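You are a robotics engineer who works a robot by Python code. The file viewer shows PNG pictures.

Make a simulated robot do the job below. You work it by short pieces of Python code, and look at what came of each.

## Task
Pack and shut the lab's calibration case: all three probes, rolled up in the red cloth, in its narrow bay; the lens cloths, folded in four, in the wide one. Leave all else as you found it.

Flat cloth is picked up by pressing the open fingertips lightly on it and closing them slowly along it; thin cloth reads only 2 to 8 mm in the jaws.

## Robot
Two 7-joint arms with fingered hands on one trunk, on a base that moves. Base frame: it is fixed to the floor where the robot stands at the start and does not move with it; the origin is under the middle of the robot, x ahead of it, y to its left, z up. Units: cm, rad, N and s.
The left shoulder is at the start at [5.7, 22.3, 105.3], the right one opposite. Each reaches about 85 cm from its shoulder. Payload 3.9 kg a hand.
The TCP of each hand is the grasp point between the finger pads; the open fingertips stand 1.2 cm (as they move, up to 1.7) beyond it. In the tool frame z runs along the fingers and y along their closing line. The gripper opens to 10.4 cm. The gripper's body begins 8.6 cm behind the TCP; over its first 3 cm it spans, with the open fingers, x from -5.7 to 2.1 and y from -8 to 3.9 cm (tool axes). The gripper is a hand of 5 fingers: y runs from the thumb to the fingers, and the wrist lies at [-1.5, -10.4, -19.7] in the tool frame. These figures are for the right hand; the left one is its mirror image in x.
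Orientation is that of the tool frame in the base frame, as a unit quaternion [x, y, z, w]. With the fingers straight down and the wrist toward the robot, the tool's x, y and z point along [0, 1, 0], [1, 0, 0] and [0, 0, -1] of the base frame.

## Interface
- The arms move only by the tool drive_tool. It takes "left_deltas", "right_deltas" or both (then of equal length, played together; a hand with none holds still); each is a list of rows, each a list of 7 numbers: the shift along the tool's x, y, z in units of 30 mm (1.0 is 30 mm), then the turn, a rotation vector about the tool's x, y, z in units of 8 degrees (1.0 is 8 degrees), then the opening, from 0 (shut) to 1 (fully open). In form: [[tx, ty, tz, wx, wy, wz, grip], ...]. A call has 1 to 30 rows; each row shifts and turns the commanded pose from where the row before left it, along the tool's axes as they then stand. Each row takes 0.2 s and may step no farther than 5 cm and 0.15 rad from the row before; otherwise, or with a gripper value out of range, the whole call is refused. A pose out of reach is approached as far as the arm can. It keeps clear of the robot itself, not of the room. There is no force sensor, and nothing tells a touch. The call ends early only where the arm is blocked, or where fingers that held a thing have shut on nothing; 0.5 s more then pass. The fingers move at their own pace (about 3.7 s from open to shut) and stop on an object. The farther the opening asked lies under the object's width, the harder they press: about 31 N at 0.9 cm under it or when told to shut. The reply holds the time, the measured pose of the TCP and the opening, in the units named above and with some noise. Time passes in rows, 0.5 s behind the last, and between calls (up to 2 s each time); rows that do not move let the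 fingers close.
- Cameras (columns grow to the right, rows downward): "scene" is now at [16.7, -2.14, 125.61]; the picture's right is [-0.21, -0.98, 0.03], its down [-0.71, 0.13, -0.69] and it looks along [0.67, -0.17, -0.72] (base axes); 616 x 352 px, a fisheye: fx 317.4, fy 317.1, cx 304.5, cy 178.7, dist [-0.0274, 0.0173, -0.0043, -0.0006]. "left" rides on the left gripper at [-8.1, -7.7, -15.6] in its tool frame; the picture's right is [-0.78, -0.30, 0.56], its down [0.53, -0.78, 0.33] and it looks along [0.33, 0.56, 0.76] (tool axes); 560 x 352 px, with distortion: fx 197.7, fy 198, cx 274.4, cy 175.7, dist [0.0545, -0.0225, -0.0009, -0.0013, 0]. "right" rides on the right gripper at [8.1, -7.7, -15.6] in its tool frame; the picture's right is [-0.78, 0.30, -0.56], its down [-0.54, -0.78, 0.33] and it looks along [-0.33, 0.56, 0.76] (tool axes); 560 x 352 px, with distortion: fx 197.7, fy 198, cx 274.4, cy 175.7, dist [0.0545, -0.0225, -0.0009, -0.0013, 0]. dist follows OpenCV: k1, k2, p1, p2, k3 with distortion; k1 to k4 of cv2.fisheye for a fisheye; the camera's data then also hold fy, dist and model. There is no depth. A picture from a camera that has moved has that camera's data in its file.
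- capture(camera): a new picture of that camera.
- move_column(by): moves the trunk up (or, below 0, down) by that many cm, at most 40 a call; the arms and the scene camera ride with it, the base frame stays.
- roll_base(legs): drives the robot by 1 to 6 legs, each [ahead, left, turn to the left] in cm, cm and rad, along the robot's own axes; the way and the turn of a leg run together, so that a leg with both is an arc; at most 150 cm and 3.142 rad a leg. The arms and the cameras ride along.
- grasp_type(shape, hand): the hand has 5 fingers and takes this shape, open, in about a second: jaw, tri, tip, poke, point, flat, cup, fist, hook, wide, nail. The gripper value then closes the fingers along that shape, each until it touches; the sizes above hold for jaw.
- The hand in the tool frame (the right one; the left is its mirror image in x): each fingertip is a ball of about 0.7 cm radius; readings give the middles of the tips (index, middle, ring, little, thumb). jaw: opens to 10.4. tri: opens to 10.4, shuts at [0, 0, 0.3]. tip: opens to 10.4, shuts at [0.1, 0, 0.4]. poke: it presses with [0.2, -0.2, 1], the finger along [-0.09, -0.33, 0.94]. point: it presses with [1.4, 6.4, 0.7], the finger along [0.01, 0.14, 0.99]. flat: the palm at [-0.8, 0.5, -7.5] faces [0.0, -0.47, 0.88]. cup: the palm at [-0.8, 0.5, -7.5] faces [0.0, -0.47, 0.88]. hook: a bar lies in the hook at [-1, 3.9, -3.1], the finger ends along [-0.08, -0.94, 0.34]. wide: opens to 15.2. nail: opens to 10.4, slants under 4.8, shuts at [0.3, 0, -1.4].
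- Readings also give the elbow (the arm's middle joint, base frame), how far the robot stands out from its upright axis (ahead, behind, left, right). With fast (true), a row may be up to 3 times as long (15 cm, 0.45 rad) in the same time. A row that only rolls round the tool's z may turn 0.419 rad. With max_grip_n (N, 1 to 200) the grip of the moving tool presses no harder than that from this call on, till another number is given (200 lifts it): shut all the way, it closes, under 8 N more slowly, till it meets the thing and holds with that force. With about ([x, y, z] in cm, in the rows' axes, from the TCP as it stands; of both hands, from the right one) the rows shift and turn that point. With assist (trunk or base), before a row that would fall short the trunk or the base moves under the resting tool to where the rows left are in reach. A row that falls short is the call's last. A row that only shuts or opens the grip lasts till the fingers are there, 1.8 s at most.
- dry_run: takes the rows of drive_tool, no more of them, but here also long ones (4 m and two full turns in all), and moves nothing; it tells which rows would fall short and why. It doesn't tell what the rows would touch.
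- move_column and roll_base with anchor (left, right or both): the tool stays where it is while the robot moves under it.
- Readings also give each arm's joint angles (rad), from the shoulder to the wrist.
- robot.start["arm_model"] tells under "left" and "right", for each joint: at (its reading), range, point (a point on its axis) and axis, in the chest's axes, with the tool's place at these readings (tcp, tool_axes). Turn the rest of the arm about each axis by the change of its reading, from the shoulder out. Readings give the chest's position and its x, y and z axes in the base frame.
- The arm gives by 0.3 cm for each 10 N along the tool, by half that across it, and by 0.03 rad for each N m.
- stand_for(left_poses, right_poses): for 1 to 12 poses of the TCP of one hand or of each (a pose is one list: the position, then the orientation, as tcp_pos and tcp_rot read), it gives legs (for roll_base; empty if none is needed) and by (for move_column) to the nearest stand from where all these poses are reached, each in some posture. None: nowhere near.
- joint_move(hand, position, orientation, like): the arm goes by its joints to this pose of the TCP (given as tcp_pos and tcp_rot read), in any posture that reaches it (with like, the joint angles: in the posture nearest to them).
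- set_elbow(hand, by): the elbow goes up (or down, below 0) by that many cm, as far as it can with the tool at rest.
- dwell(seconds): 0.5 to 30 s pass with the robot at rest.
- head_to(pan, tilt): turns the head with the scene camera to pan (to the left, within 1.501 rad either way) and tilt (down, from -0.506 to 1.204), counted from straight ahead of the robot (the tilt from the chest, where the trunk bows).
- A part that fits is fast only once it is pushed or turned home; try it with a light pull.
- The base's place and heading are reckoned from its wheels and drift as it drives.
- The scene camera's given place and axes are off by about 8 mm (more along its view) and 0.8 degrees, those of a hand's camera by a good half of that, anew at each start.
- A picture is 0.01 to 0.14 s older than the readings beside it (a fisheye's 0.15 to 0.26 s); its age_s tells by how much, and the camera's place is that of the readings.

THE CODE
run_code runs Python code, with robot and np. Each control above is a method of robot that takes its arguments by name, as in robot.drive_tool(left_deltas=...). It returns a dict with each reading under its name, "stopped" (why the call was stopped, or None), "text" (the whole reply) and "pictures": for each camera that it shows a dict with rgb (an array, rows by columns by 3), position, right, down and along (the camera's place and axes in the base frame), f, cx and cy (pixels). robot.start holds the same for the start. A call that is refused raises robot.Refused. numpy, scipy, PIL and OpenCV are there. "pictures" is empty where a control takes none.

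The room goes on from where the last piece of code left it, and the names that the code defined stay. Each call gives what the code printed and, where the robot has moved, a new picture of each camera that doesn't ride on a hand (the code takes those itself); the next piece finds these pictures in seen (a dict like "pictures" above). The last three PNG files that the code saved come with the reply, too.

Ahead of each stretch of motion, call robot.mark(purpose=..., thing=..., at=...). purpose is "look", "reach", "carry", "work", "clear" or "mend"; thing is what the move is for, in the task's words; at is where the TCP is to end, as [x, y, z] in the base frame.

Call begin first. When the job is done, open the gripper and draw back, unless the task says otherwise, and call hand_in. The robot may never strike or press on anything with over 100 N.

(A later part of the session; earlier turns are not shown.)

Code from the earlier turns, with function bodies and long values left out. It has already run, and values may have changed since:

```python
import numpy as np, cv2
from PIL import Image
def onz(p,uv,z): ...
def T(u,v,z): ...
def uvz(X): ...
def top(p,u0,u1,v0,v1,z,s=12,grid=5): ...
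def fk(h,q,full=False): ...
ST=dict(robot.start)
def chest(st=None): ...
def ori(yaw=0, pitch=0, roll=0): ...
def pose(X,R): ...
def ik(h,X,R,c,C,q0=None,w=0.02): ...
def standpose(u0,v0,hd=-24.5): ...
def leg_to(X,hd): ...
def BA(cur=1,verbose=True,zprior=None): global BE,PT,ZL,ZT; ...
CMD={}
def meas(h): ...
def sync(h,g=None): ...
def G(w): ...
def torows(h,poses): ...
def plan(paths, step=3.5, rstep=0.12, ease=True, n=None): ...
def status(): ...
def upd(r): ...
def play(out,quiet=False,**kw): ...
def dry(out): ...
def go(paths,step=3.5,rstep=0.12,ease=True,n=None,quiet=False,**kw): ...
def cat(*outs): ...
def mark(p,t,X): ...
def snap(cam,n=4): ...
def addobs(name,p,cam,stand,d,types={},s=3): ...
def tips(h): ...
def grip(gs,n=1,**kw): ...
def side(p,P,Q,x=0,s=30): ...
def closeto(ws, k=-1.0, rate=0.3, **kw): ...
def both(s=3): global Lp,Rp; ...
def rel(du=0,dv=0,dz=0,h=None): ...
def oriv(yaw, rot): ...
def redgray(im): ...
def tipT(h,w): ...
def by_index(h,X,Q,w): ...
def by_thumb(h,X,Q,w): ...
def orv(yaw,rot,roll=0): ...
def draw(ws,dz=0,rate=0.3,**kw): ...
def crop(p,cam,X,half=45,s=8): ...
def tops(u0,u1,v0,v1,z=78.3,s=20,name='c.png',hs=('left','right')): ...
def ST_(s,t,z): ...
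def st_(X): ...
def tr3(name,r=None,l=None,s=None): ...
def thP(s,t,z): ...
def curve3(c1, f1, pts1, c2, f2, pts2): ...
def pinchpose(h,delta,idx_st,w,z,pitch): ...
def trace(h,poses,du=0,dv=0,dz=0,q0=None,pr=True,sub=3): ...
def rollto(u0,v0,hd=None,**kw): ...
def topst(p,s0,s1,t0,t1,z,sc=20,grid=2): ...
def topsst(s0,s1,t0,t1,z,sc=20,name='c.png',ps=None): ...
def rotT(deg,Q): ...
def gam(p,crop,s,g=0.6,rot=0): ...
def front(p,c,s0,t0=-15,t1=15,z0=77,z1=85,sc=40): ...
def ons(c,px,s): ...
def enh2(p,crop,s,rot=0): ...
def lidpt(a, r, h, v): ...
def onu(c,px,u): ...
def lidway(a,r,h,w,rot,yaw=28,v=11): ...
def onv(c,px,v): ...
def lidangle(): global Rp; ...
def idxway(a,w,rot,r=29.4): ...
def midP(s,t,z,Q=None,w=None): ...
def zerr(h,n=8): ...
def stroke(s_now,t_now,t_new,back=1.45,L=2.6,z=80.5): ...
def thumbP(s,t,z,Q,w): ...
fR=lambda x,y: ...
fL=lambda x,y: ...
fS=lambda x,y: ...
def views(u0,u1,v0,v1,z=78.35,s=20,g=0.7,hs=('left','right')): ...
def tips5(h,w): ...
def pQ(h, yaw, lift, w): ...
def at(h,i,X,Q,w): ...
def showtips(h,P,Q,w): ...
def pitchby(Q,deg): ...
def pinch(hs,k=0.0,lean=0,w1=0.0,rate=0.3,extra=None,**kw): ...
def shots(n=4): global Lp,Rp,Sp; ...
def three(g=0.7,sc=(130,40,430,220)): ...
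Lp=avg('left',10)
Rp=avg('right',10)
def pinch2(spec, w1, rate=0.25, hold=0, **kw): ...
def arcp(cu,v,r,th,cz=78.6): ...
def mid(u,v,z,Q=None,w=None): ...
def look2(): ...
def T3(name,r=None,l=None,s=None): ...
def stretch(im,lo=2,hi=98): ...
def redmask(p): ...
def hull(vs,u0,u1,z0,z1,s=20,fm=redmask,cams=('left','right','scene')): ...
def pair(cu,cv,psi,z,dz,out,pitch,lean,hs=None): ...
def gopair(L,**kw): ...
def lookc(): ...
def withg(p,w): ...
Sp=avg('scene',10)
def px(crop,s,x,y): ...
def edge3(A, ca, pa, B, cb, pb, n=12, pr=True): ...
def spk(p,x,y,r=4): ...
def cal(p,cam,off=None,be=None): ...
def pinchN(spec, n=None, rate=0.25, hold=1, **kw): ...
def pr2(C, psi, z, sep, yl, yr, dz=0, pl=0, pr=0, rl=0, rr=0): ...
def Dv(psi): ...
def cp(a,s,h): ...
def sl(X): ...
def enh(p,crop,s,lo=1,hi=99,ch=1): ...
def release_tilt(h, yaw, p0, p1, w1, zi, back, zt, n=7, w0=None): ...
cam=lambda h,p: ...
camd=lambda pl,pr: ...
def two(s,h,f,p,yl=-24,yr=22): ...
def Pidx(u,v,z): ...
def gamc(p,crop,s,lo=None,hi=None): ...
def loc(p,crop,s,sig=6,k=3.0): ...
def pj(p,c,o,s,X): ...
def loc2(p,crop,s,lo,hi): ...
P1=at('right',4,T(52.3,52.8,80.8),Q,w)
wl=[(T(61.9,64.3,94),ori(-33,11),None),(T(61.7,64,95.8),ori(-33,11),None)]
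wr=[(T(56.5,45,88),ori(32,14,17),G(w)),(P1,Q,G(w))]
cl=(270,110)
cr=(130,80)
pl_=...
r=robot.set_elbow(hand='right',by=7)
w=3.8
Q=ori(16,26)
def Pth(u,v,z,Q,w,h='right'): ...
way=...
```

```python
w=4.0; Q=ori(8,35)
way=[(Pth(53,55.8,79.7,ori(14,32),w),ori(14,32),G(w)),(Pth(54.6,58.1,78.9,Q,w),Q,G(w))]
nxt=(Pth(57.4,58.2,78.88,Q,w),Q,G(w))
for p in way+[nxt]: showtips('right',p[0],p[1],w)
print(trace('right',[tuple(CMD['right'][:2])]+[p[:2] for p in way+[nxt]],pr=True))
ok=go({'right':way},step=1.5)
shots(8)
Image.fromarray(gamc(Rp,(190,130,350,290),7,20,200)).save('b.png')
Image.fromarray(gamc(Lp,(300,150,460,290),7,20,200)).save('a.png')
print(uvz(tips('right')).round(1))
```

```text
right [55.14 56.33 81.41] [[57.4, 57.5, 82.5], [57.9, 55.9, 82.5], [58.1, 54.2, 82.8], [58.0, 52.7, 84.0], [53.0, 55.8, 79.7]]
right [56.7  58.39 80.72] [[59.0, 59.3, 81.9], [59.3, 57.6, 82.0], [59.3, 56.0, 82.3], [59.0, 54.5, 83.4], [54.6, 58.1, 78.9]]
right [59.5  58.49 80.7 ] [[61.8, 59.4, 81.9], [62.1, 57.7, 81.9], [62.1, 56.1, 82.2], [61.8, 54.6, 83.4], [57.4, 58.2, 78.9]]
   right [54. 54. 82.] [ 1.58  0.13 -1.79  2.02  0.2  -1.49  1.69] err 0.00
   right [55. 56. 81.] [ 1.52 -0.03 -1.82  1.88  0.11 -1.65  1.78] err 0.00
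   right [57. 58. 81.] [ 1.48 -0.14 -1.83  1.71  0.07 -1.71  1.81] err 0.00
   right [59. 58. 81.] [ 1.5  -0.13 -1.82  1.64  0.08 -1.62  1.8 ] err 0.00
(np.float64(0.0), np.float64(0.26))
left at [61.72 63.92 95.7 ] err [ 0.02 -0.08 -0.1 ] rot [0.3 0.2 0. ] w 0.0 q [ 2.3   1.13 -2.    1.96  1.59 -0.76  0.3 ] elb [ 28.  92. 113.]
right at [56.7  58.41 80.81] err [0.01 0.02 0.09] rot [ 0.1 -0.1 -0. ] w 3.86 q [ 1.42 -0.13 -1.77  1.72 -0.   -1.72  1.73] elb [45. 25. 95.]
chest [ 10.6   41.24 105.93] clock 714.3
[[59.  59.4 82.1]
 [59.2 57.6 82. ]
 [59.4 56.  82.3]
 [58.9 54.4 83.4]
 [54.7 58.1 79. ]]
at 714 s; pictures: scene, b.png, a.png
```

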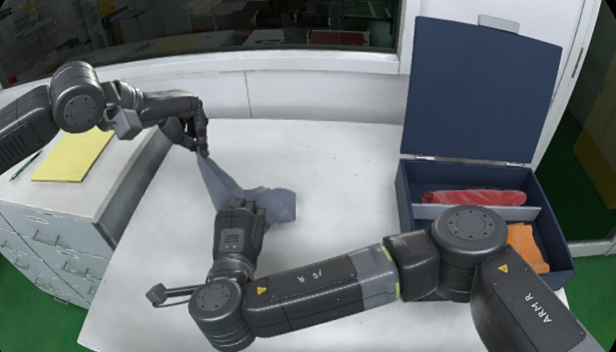

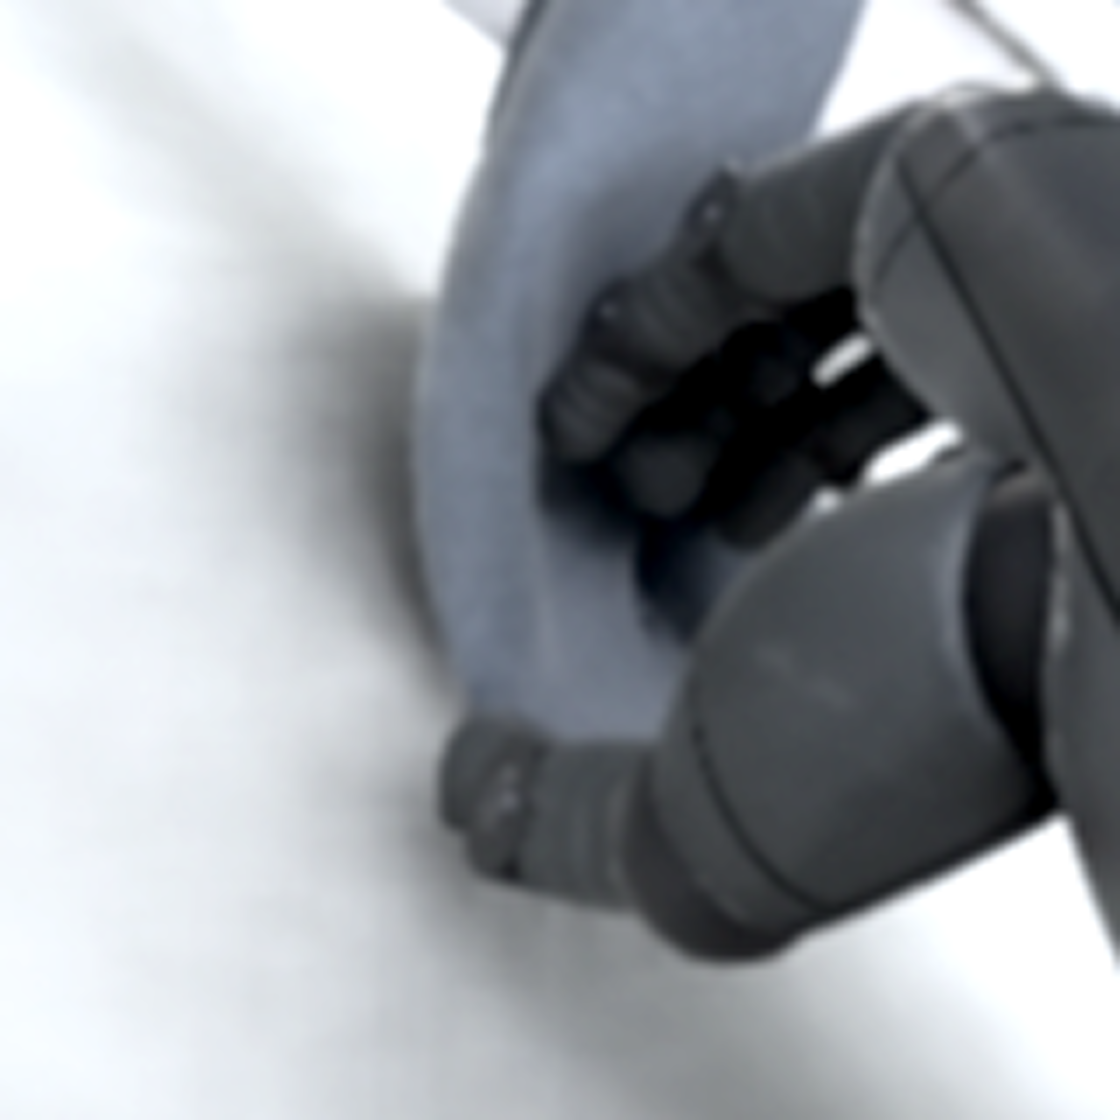

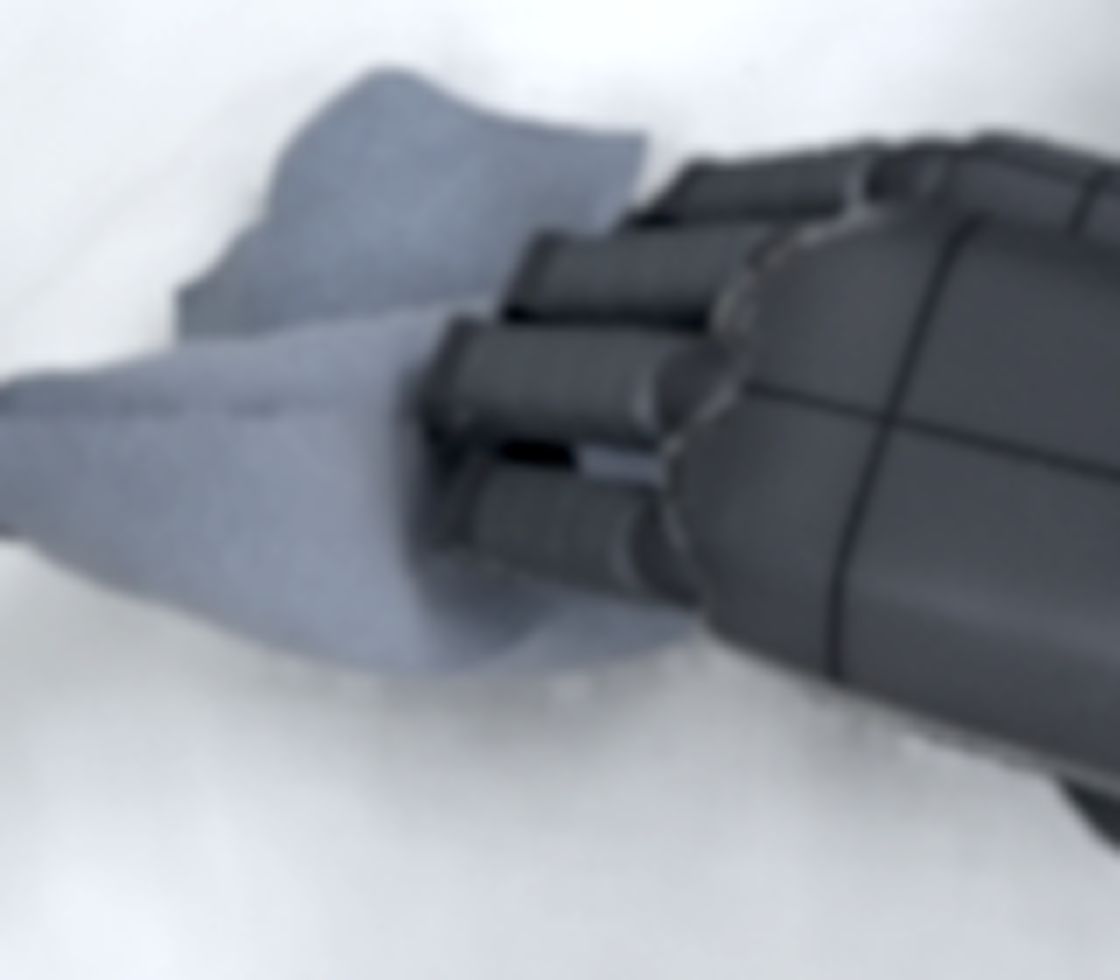

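```python
cr=(190,130); cl=(300,150)
e=edge3(Rp,'right',[px(cr,7,*q) for q in((470,700),(440,640),(420,540),(415,420),(432,310),(460,220),(495,100))],Lp,'left',[px(cl,7,*q) for q in((760,610),(700,640),(600,668),(480,682),(380,675),(280,650),(150,600),(30,545))],n=8)
R_=cal(Rp,'right')
for q in((470,700),(440,680),(420,620),(395,560),(380,480),(370,350)):
    print(q,'table',uvz(onz(R_,px(cr,7,*q),78.1)).round(1),'z79',uvz(onz(R_,px(cr,7,*q),79)).round(1))
print('thumb',pj(Rp,'right',cr,7,tips('right')[4]),'old tip',pj(Rp,'right',cr,7,T(54.9,54.5,78.3)), uvz(Rp['position']))
for v in(57,58,59,60,61): print(v,[pj(Rp,'right',cr,7,T(u,v,78.9)) for u in(55,56,57,58)])
```

```text
[56.2 58.2 78.5] [0.1, 0.1] 0.06
    [56.9 59.3 78.9] [0.1, 0.1] 0.16
    [57.4 60.2 79.6] [0.1, 0.1] 0.24
    [58.  61.  80.4] [0.0, 0.0] 0.32
    [58.5 61.6 81.5] [0.0, 0.0] 0.4
    [58.9 62.2 82.6] [0.0, 0.0] 0.47
    [59.4 62.6 83.7] [0.0, 0.0] 0.55
    [60.2 63.  84.8] [0.0, 0.0] 0.64
(470, 700) table [56.8 58.  78.1] z79 [55.5 58.5 79. ]
(440, 680) table [56.8 58.6 78.1] z79 [55.5 59.1 79. ]
(420, 620) table [57.9 59.1 78.1] z79 [56.4 59.6 79. ]
(395, 560) table [58.9 59.8 78.1] z79 [57.4 60.2 79. ]
(380, 480) table [60.8 60.5 78.1] z79 [59.1 60.8 79. ]
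(370, 350) table [65.  61.6 78.1] z79 [63.  61.8 79. ]
thumb [489.0, 753.0] old tip [664.0, 911.0] [40.44 64.33 89.22]
57 [[552.0, 786.0], [555.0, 739.0], [558.0, 696.0], [561.0, 656.0]]
58 [[494.0, 748.0], [500.0, 702.0], [506.0, 660.0], [511.0, 621.0]]
59 [[435.0, 708.0], [444.0, 664.0], [452.0, 623.0], [460.0, 586.0]]
60 [[374.0, 668.0], [386.0, 625.0], [397.0, 586.0], [407.0, 550.0]]
61 [[312.0, 627.0], [327.0, 585.0], [341.0, 548.0], [354.0, 513.0]]
at 714 s; pictures: none, as the robot has not moved
```

```python
w=3.6; Q=ori(18,6)
way=[(Pth(54.0,57.0,79.6,ori(13,22),w),ori(13,22),G(w)),(Pth(54.2,55.6,80.3,Q,w),Q,G(w))]
for p in way: showtips('right',p[0],p[1],w)
print([camd(CMD['left'],p) for p in way])
ok=go({'right':way},step=1.5,rstep=0.1)
shots(12)
Image.fromarray(gamc(Rp,(190,140,350,300),7,20,200)).save('b.png')
Image.fromarray(gamc(Lp,(300,150,460,290),7,20,200)).save('a.png')
print(uvz(tips('right')).round(1))
```

```text
right [56.23 57.51 80.83] [[58.5, 58.7, 81.4], [58.9, 57.0, 81.4], [59.2, 55.4, 81.7], [59.3, 53.9, 83.0], [54.0, 57.0, 79.6]]
right [56.61 56.38 80.85] [[58.8, 57.7, 80.7], [59.4, 56.1, 80.7], [59.9, 54.6, 81.1], [60.4, 53.2, 82.3], [54.2, 55.6, 80.3]]
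[18.5, 14.5]
left at [61.72 63.92 95.72] err [ 0.02 -0.08 -0.08] rot [0.3 0.2 0. ] w 0.0 q [ 2.3   1.13 -2.    1.96  1.59 -0.75  0.29] elb [ 28.  92. 113.]
right at [56.66 56.4  80.85] err [0.05 0.01 0.  ] rot [-0.   0.1  0.2] w 3.64 q [ 1.39 -0.   -1.42  1.69  0.52 -1.54  1.27] elb [45. 21. 95.]
chest [ 10.6   41.2  106.01] clock 716.3
[[58.9 57.7 80.7]
 [59.4 56.2 80.8]
 [60.  54.7 80.9]
 [60.6 53.1 82.3]
 [54.2 55.6 80.3]]
at 716 s; pictures: scene, b.png, a.png
```

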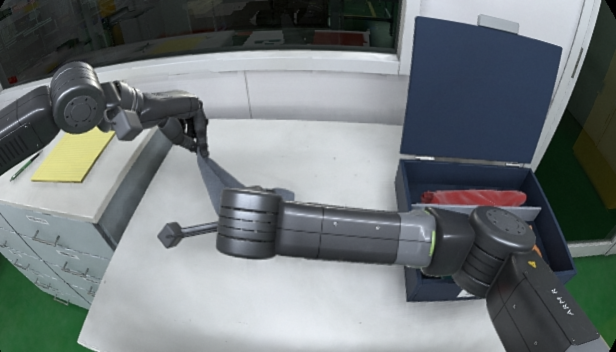

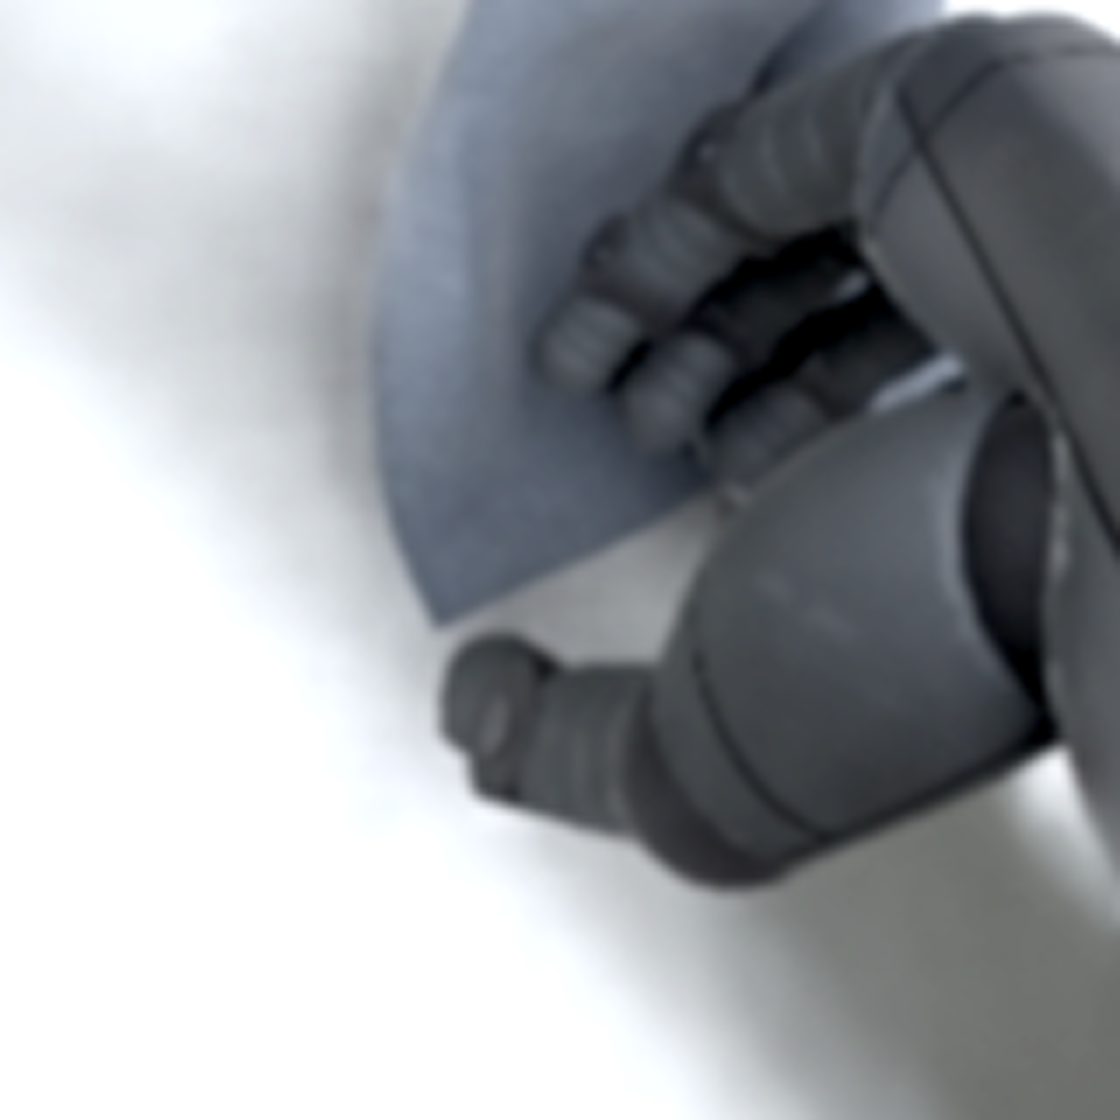

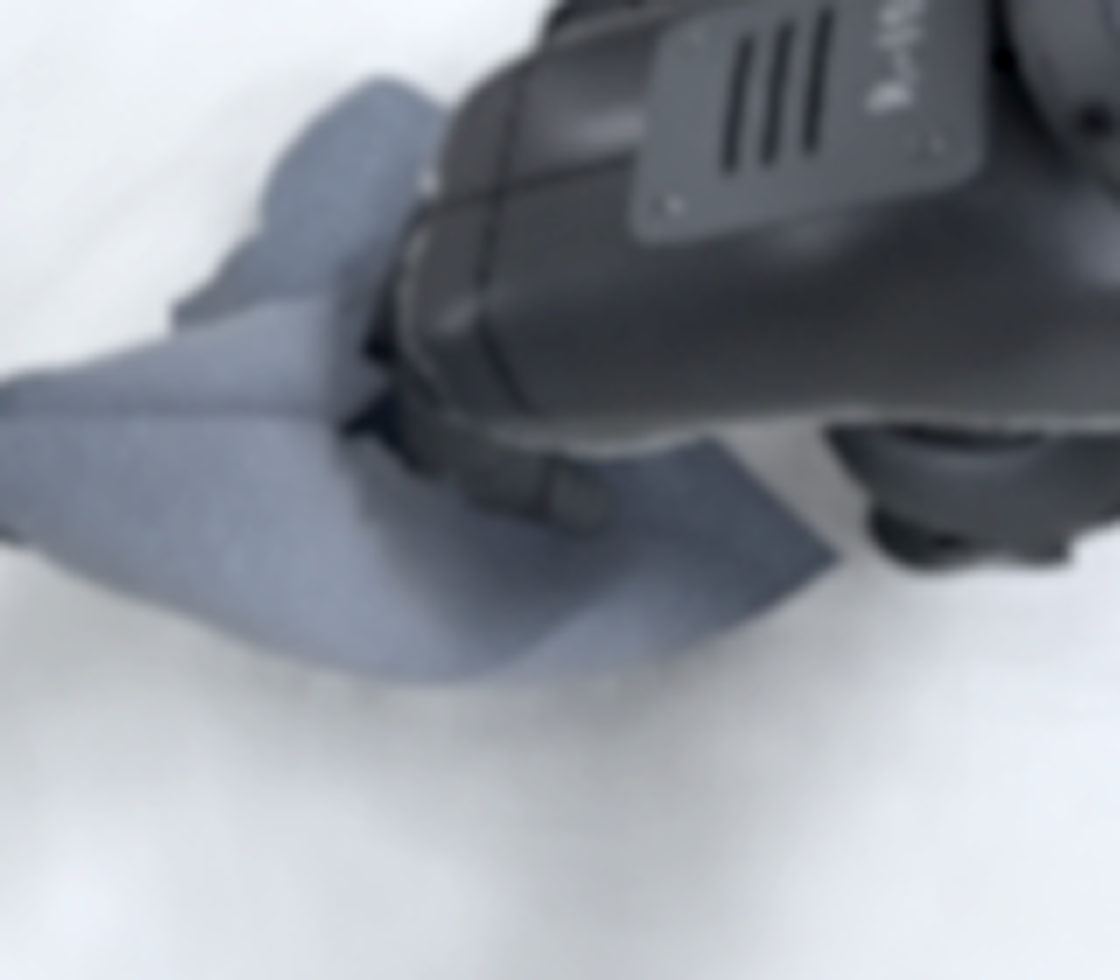

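```python
cr=(190,140); cl=(300,150)
C_=T3('tip',l=px(cl,7,838,556),r=px(cr,7,438,628))
e=edge3(Rp,'right',[px(cr,7,*q) for q in((438,628),(400,560),(380,470),(375,370),(385,240),(420,130),(465,0))],Lp,'left',[px(cl,7,*q) for q in((838,556),(760,605),(660,650),(560,680),(440,687),(330,672),(230,635),(130,590))],n=8)
R_=cal(Rp,'right')
print([uvz(onz(R_,px(cr,7,*q),78.3)).round(1) for q in((438,628),(570,558),(705,492),(400,560),(380,470))])
views(48,70,46,68,z=78.4,s=45,hs=('right',))
```

```text
tip [55.24 55.97 78.38] [0.3, 0.2]
    [55.3 56.  78.3] [0.1, 0.0] 0.01
    [55.9 57.2 78. ] [0.0, 0.0] 0.11
    [56.5 58.4 78.5] [0.0, 0.0] 0.21
    [56.9 59.5 79.5] [0.1, 0.0] 0.3
    [57.3 60.5 80.6] [0.1, 0.1] 0.39
    [57.7 61.2 81.7] [0.1, 0.1] 0.47
    [58.  61.8 83.1] [0.0, 0.0] 0.54
    [58.8 62.4 83.8] [0.0, 0.0] 0.64
[array([55.3, 56. , 78.3]), array([57.9, 54.9, 78.3]), array([61.1, 53.5, 78.3]), array([55.6, 57.1, 78.3]), array([56.4, 58.2, 78.3])]
at 716 s; pictures: a.png, b.png, c.png
```

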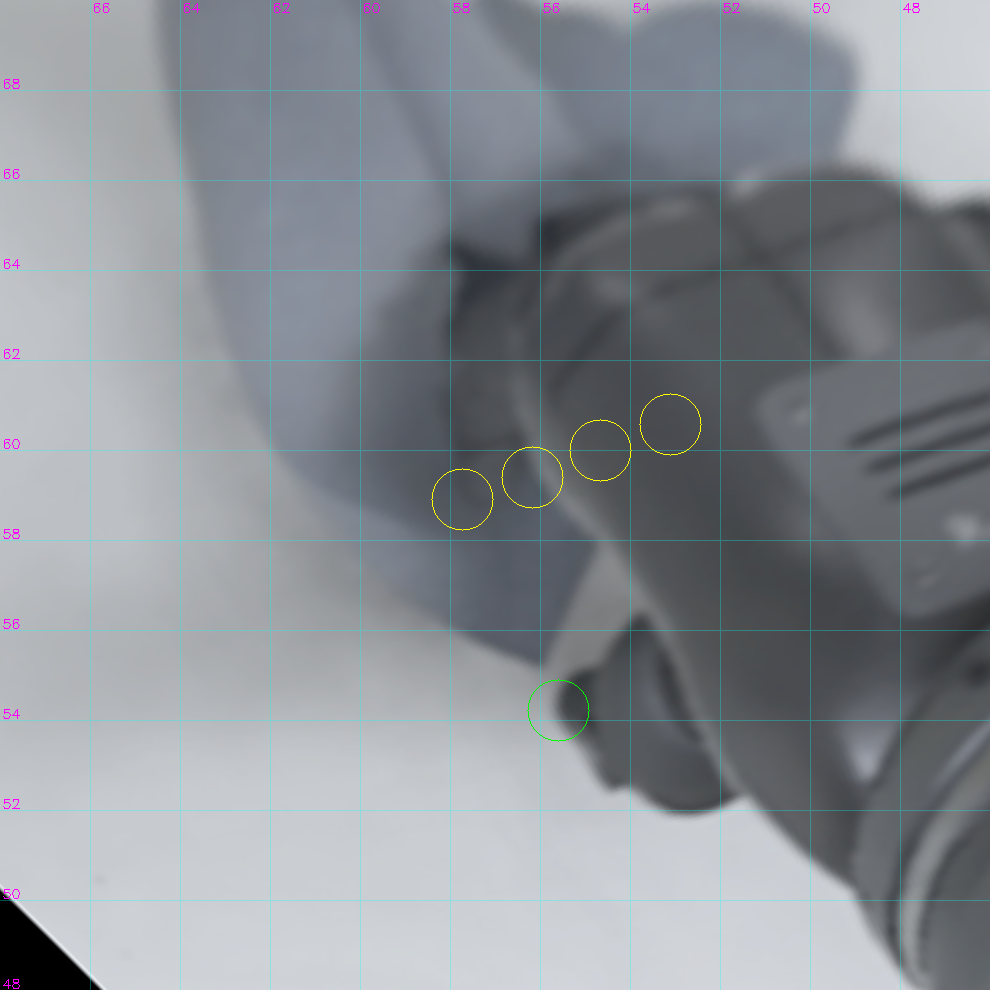

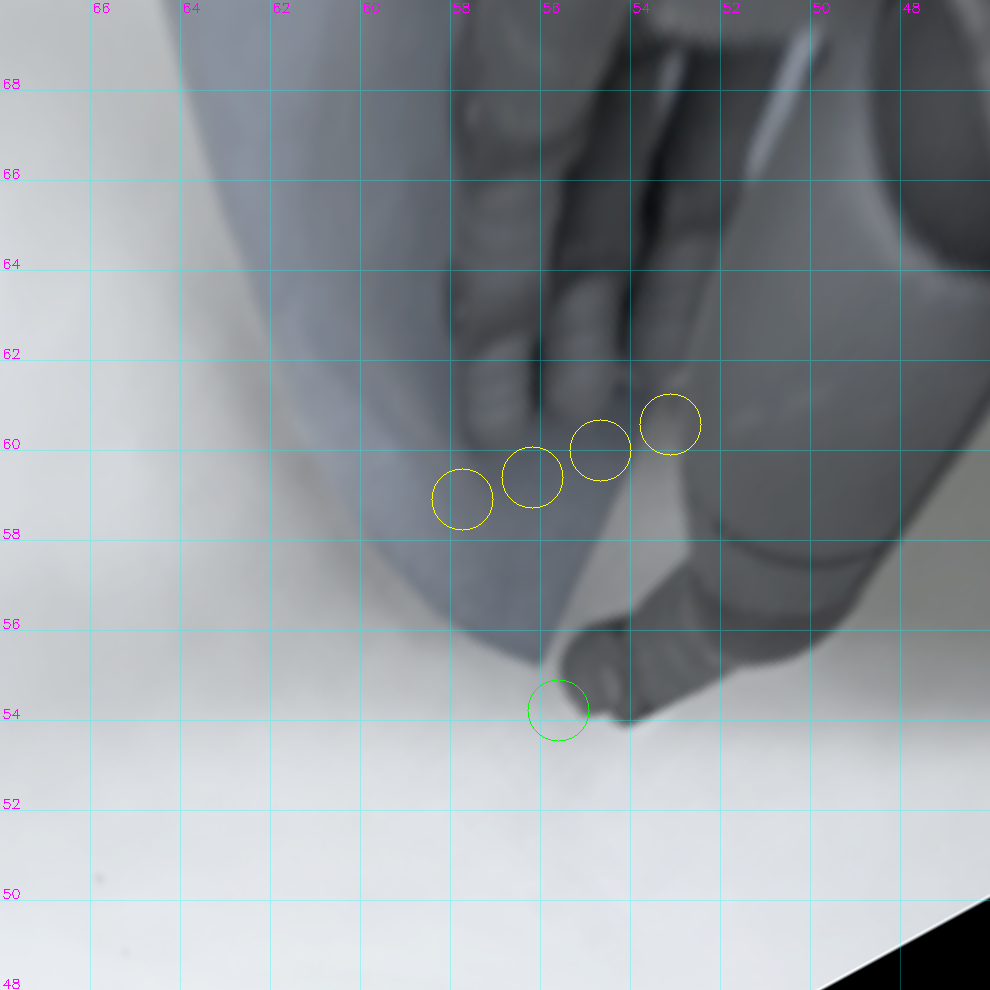

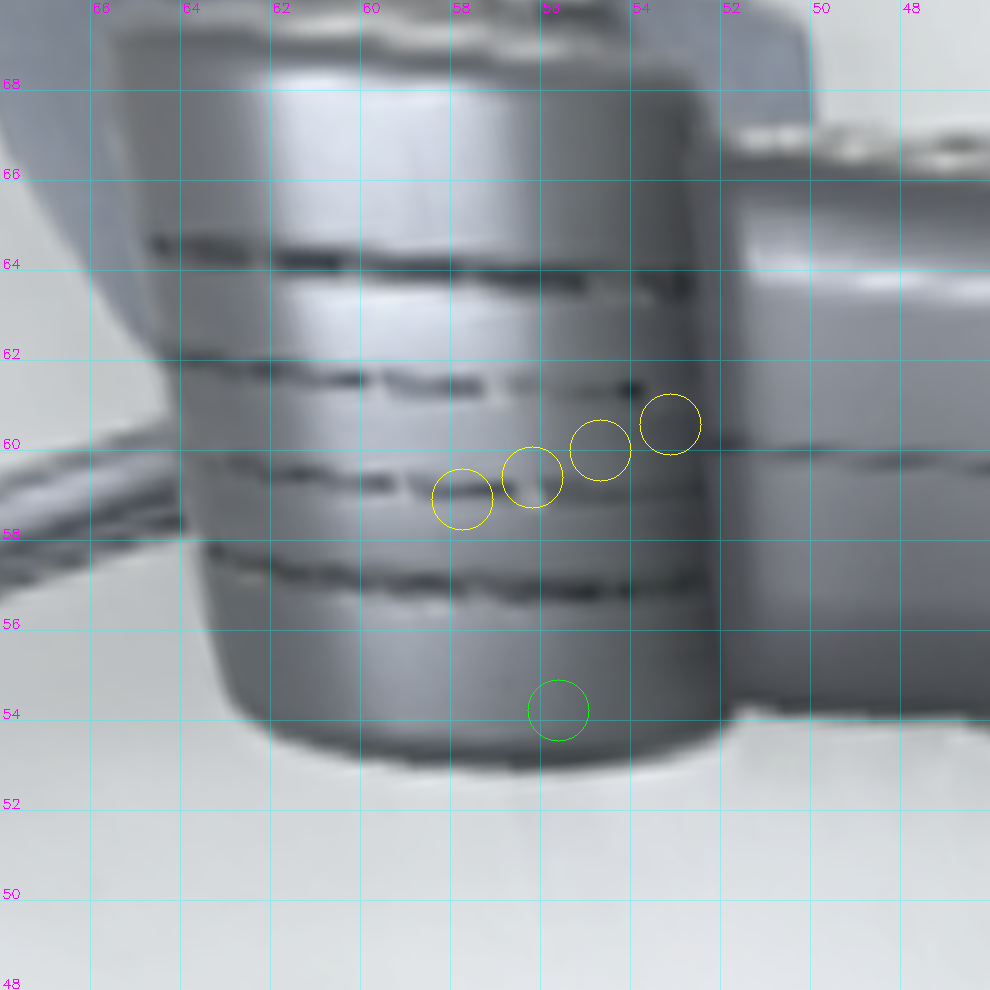

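```python
w=3.0; Q=pQ('right',8,0,w)
Pa=Pth(56.0,56.6,79.5,Q,w); Pb=Pth(56.1,56.65,78.62,Q,w)
showtips('right',Pb,Q,w); print(camd(CMD['left'],(Pb,Q)), trace('right',[tuple(CMD['right'][:2]),(Pb,Q)],pr=False))
ok=go({'right':[(Pa,Q,G(w)),(Pb,Q,G(w))]},step=0.8,rstep=0.08,quiet=True)
print(uvz(tips('right')).round(2), ST['right_opening'], uvz(np.array(ST['right_elbow'])).round(0))
ok=pinchN({'right':(-1,0,0.0)},rate=0.3,hold=2,max_grip_n=15)
shots(8)
Image.fromarray(gamc(Rp,(190,140,350,300),7,20,200)).save('b.png')
Image.fromarray(gamc(Lp,(300,150,460,290),7,20,200)).save('a.png')
print(uvz(tips('right')).round(1))
```

```text
right [58.35 56.97 78.96] [[60.5, 57.9, 78.6], [60.7, 56.2, 78.6], [61.0, 54.6, 79.0], [61.4, 53.2, 80.2], [56.1, 56.6, 78.6]]
15.3 (np.float64(0.0), np.float64(0.31))
Traceback (most recent call last):
  File "code320", line 5, in <module>
    print(uvz(tips('right')).round(2), ST['right_opening'], uvz(np.array(ST['right_elbow'])).round(0))
                                       ~~^^^^^^^^^^^^^^^^^
KeyError: 'right_opening'
at 718 s; pictures: scene
```

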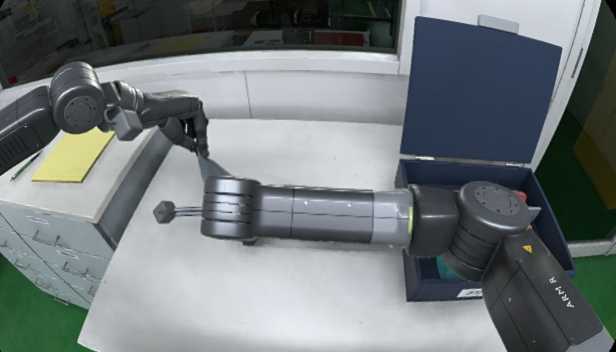

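```python
status(); print(uvz(tips('right')).round(2))
ok=pinchN({'right':(-1,0,0.0)},rate=0.3,hold=2,max_grip_n=15)
shots(8)
Image.fromarray(gamc(Rp,(190,140,350,300),7,20,200)).save('b.png')
Image.fromarray(gamc(Lp,(300,150,460,290),7,20,200)).save('a.png')
print(uvz(tips('right')).round(1))
```

```text
left at [61.59 63.88 95.7 ] err [-0.11 -0.12 -0.1 ] rot [0.3 0.1 0.1] w 0.0 q [ 2.3   1.13 -2.    1.97  1.59 -0.76  0.3 ] elb [ 28.  92. 113.]
right at [58.47 57.05 79.35] err [0.12 0.09 0.39] rot [ 0.2 -0.1  0.2] w 3.02 q [ 1.51 -0.08 -1.54  1.51  0.68 -1.51  1.45] elb [46. 23. 98.]
chest [ 10.55  41.19 105.93] clock 717.7
[[60.39 57.92 79.01]
 [60.83 56.3  79.04]
 [61.03 54.77 79.36]
 [61.39 53.2  80.57]
 [56.27 56.7  79.01]]
left at [61.64 63.92 95.69] err [-0.06 -0.08 -0.11] rot [0.3 0.1 0.1] w 0.0 q [ 2.3   1.13 -2.    1.97  1.59 -0.76  0.3 ] elb [ 28.  92. 113.]
right at [57.04 56.87 79.23] err [0.18 0.11 0.27] rot [ 0.3 -0.3 -0.1] w 0.91 q [ 1.5  -0.07 -1.54  1.57  0.66 -1.55  1.49] elb [46. 23. 98.]
chest [ 10.61  41.21 105.93] clock 720.4
[[57.8 57.6 78.9]
 [58.  55.9 79. ]
 [58.1 54.3 79. ]
 [58.4 52.7 80.4]
 [57.  57.  79.3]]
at 720 s; pictures: scene, b.png, a.png
```

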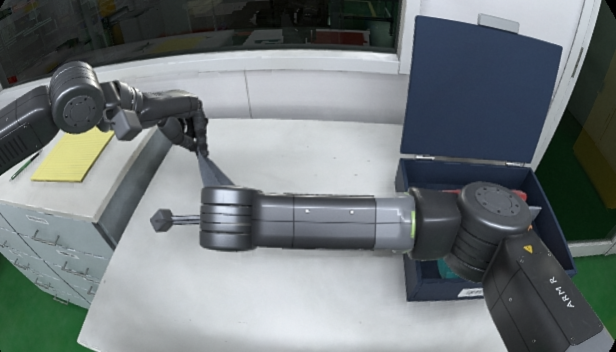

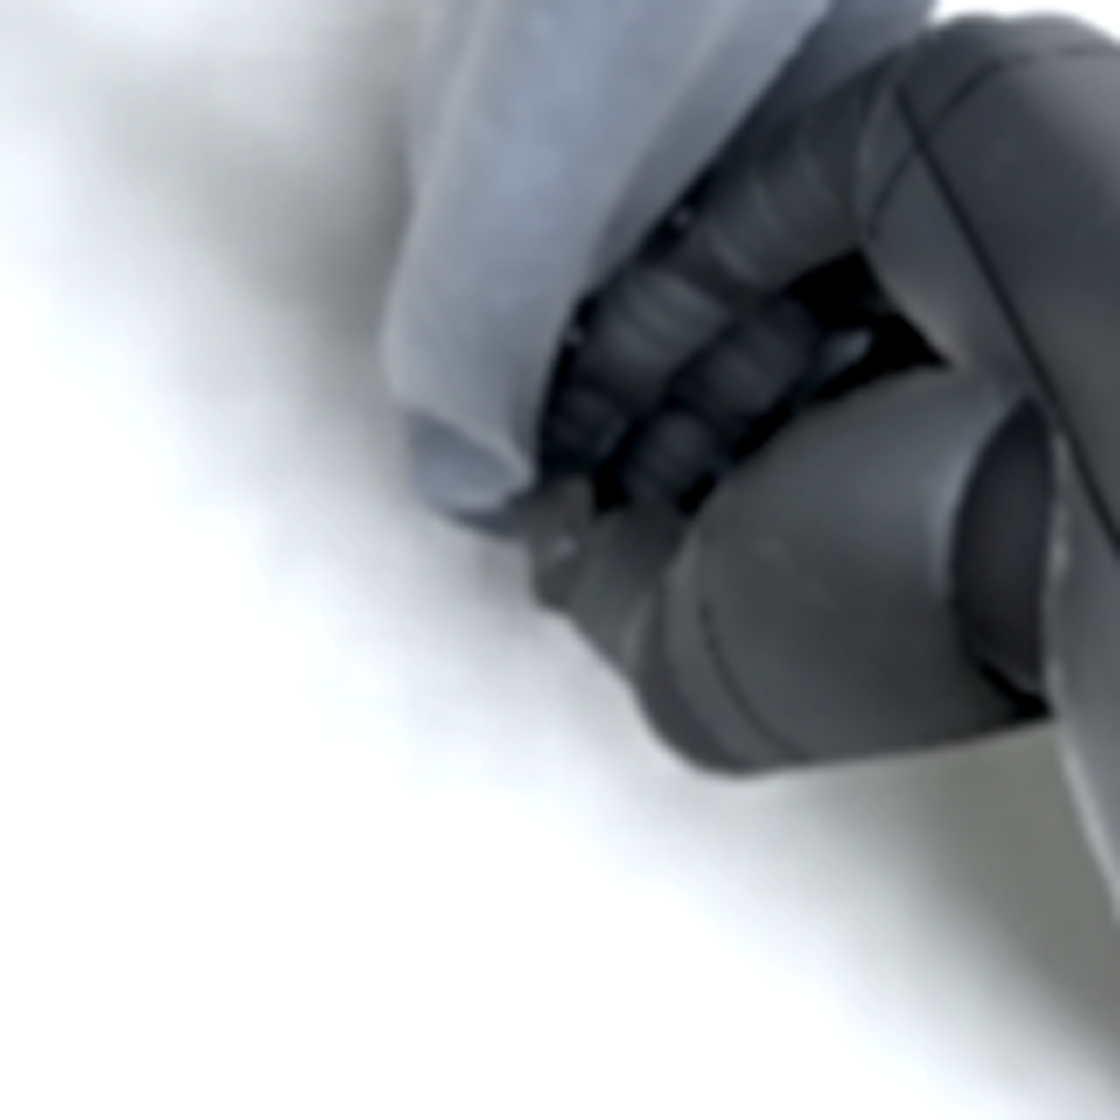

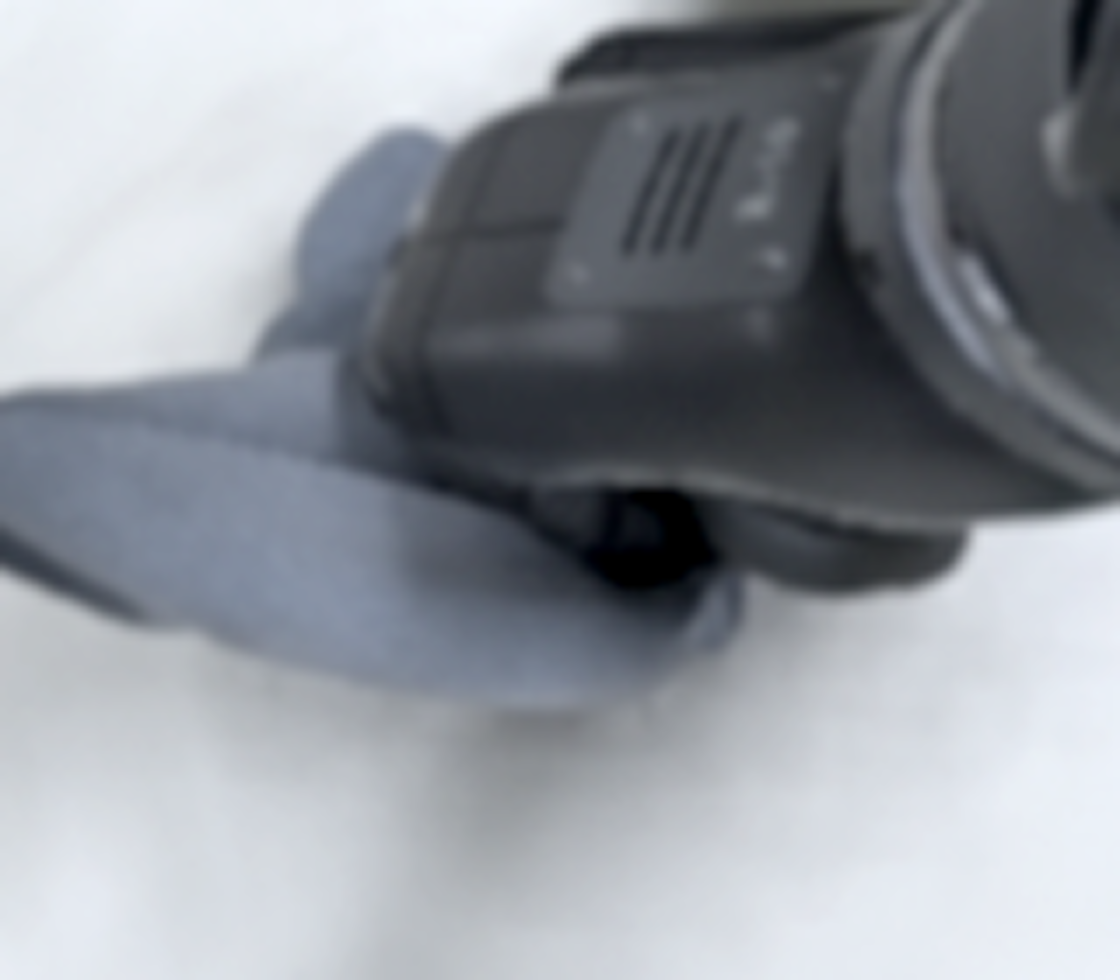

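```python
wl=[(T(61.5,63.2,96.8),ori(-32,10),None),(T(61,61.8,99.5),ori(-29,8),None),(T(60,59.6,104),ori(-25,5),None)]
wr=[(T(57.3,52.5,82.5),ori(12,2),None),(T(58.3,45.5,91),ori(19,4),None),(T(60,40.6,104),ori(25,5),None)]
print([camd(a,b) for a,b in zip(wl,wr)],[np.linalg.norm(a[0]-b[0]).round(1) for a,b in zip(wl,wr)])
out=plan({'left':wl,'right':wr},step=2.0)
print([np.linalg.norm(a[0]-b[0]).round(1) for a,b in zip(out['left'],out['right'])]); print(min(camd(a,b) for a,b in zip(out['left'],out['right'])))
mark('work','grey lens cloth',wr[-1][0])
ok=play(out)
shots(4); shots(8)
Image.fromarray(gamc(Lp,(200,60,500,352),3,20,215)).save('a.png')
Image.fromarray(gamc(Rp,(60,60,360,352),3,20,215)).save('b.png')
Image.fromarray(gamc(Sp,(170,40,400,270),5,20,215)).save('c.png')
```

```text
[13.4, 12.1, 12.0] [np.float64(18.3), np.float64(18.6), np.float64(19.0)]
[np.float64(18.8), np.float64(18.6), np.float64(18.5), np.float64(18.4), np.float64(18.3), np.float64(18.3), np.float64(18.3), np.float64(18.4), np.float64(18.5), np.float64(18.6), np.float64(18.6), np.float64(18.6), np.float64(18.7), np.float64(18.8), np.float64(18.8), np.float64(18.9), np.float64(18.9), np.float64(19.0), np.float64(19.0)]
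11.8
STOPPED stopped in row 10 (right hand): the held thing left the tool; the commanded pose is now the measured one
clock: 722.7
left_tcp_pos: [81.21, 30.98, 99.14]
left_tcp_rot: [0.949, 0.308, 0.021, 0.068]
left_gripper_width: 0.0
left_shape: jaw
left_fingertips: [[-1.06, 0.31, 0.42], [1.27, 0.52, 0.61], [2.78, -0.06, 0.02], [4.19, 0.22, -1.11], [0.05, 0.17, 0.15]]
left_joint angles: [2.365, 1.056, -1.958, 1.963, 1.604, -0.88, 0.442]
left_elbow: [64.0, 70.9, 115.3]
right_tcp_pos: [72.13, 17.82, 90.01]
right_tcp_rot: [0.743, 0.668, 0.022, 0.025]
right_gripper_width: 0.0
right_shape: jaw
right_fingertips: [[0.56, 0.64, 0.36], [-1.14, 0.48, 0.41], [-2.79, 0.37, 0.19], [-4.35, 0.49, -1.12], [-0.05, -0.34, 0.21
left at [61.05 61.87 99.14] err [0. 0. 0.] rot [0. 0. 0.] w 0.0 q [ 2.37  1.06 -1.96  1.96  1.6  -0.88  0.44] elb [ 29.  91. 115.]
right at [58.25 46.13 90.01] err [0. 0. 0.] rot [0. 0. 0.] w 0.0 q [ 1.65  0.29 -1.36  1.9   0.87 -1.54  1.22] elb [ 46.  11. 103.]
chest [ 10.6   41.1  105.97] clock 722.7
at 723 s; pictures: scene, a.png, b.png, c.png
```

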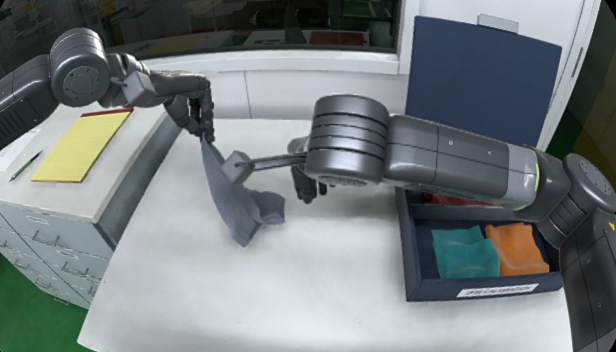

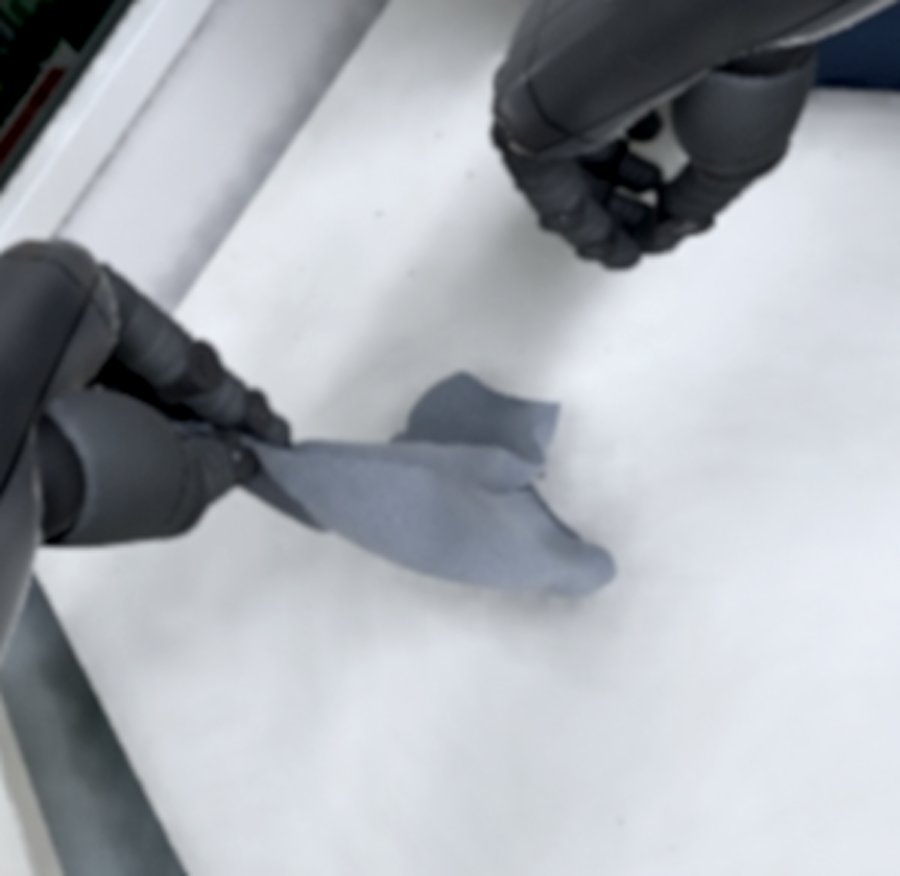

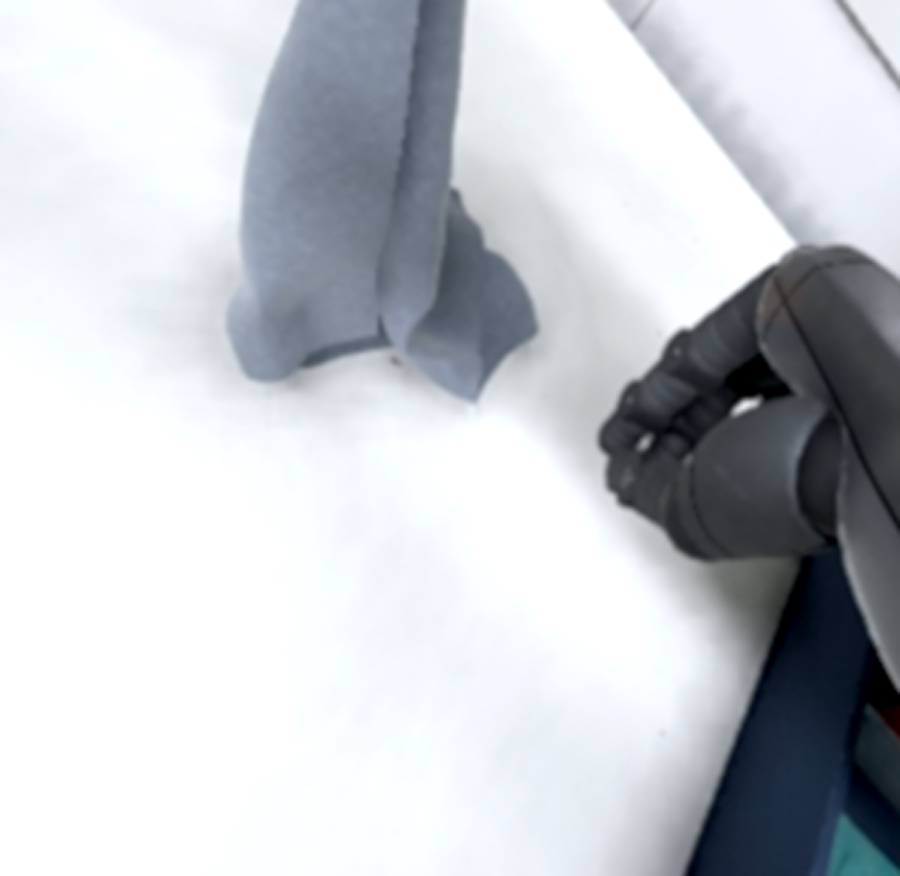

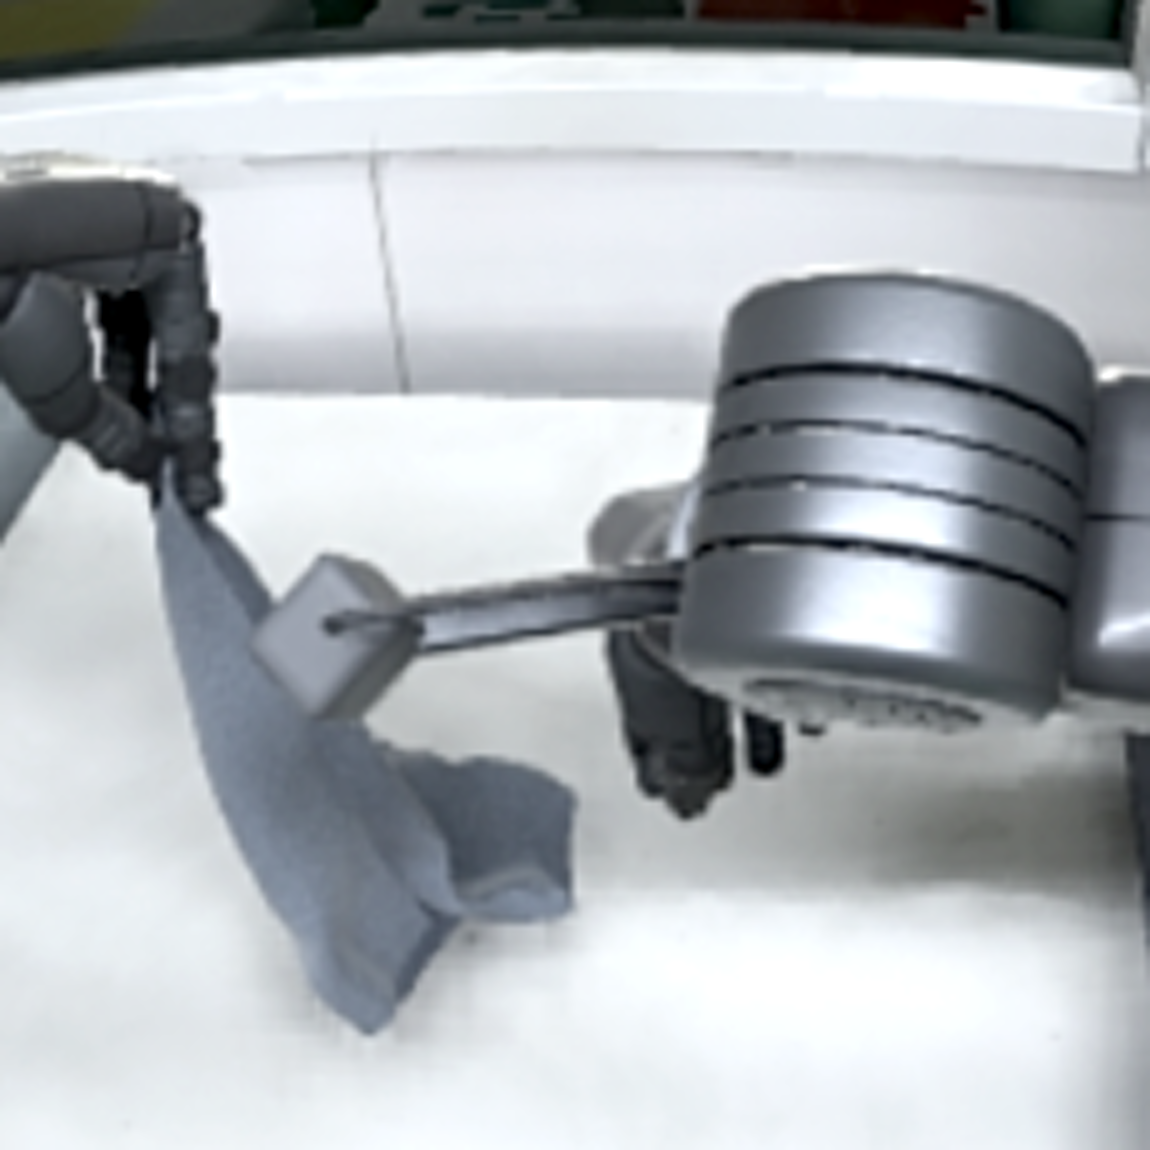

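```python
shots(16)
cr=(120,90); cl=(320,170); cs=(215,175)
Image.fromarray(loc2(Rp,(120,90,250,205),9,40,170)).save('b.png')
Image.fromarray(loc2(Lp,(320,170,420,270),10,50,170)).save('a.png')
Image.fromarray(loc2(Sp,(215,175,295,255),13,60,160)).save('c.png')
```

```text
at 723 s; pictures: b.png, a.png, c.png
```

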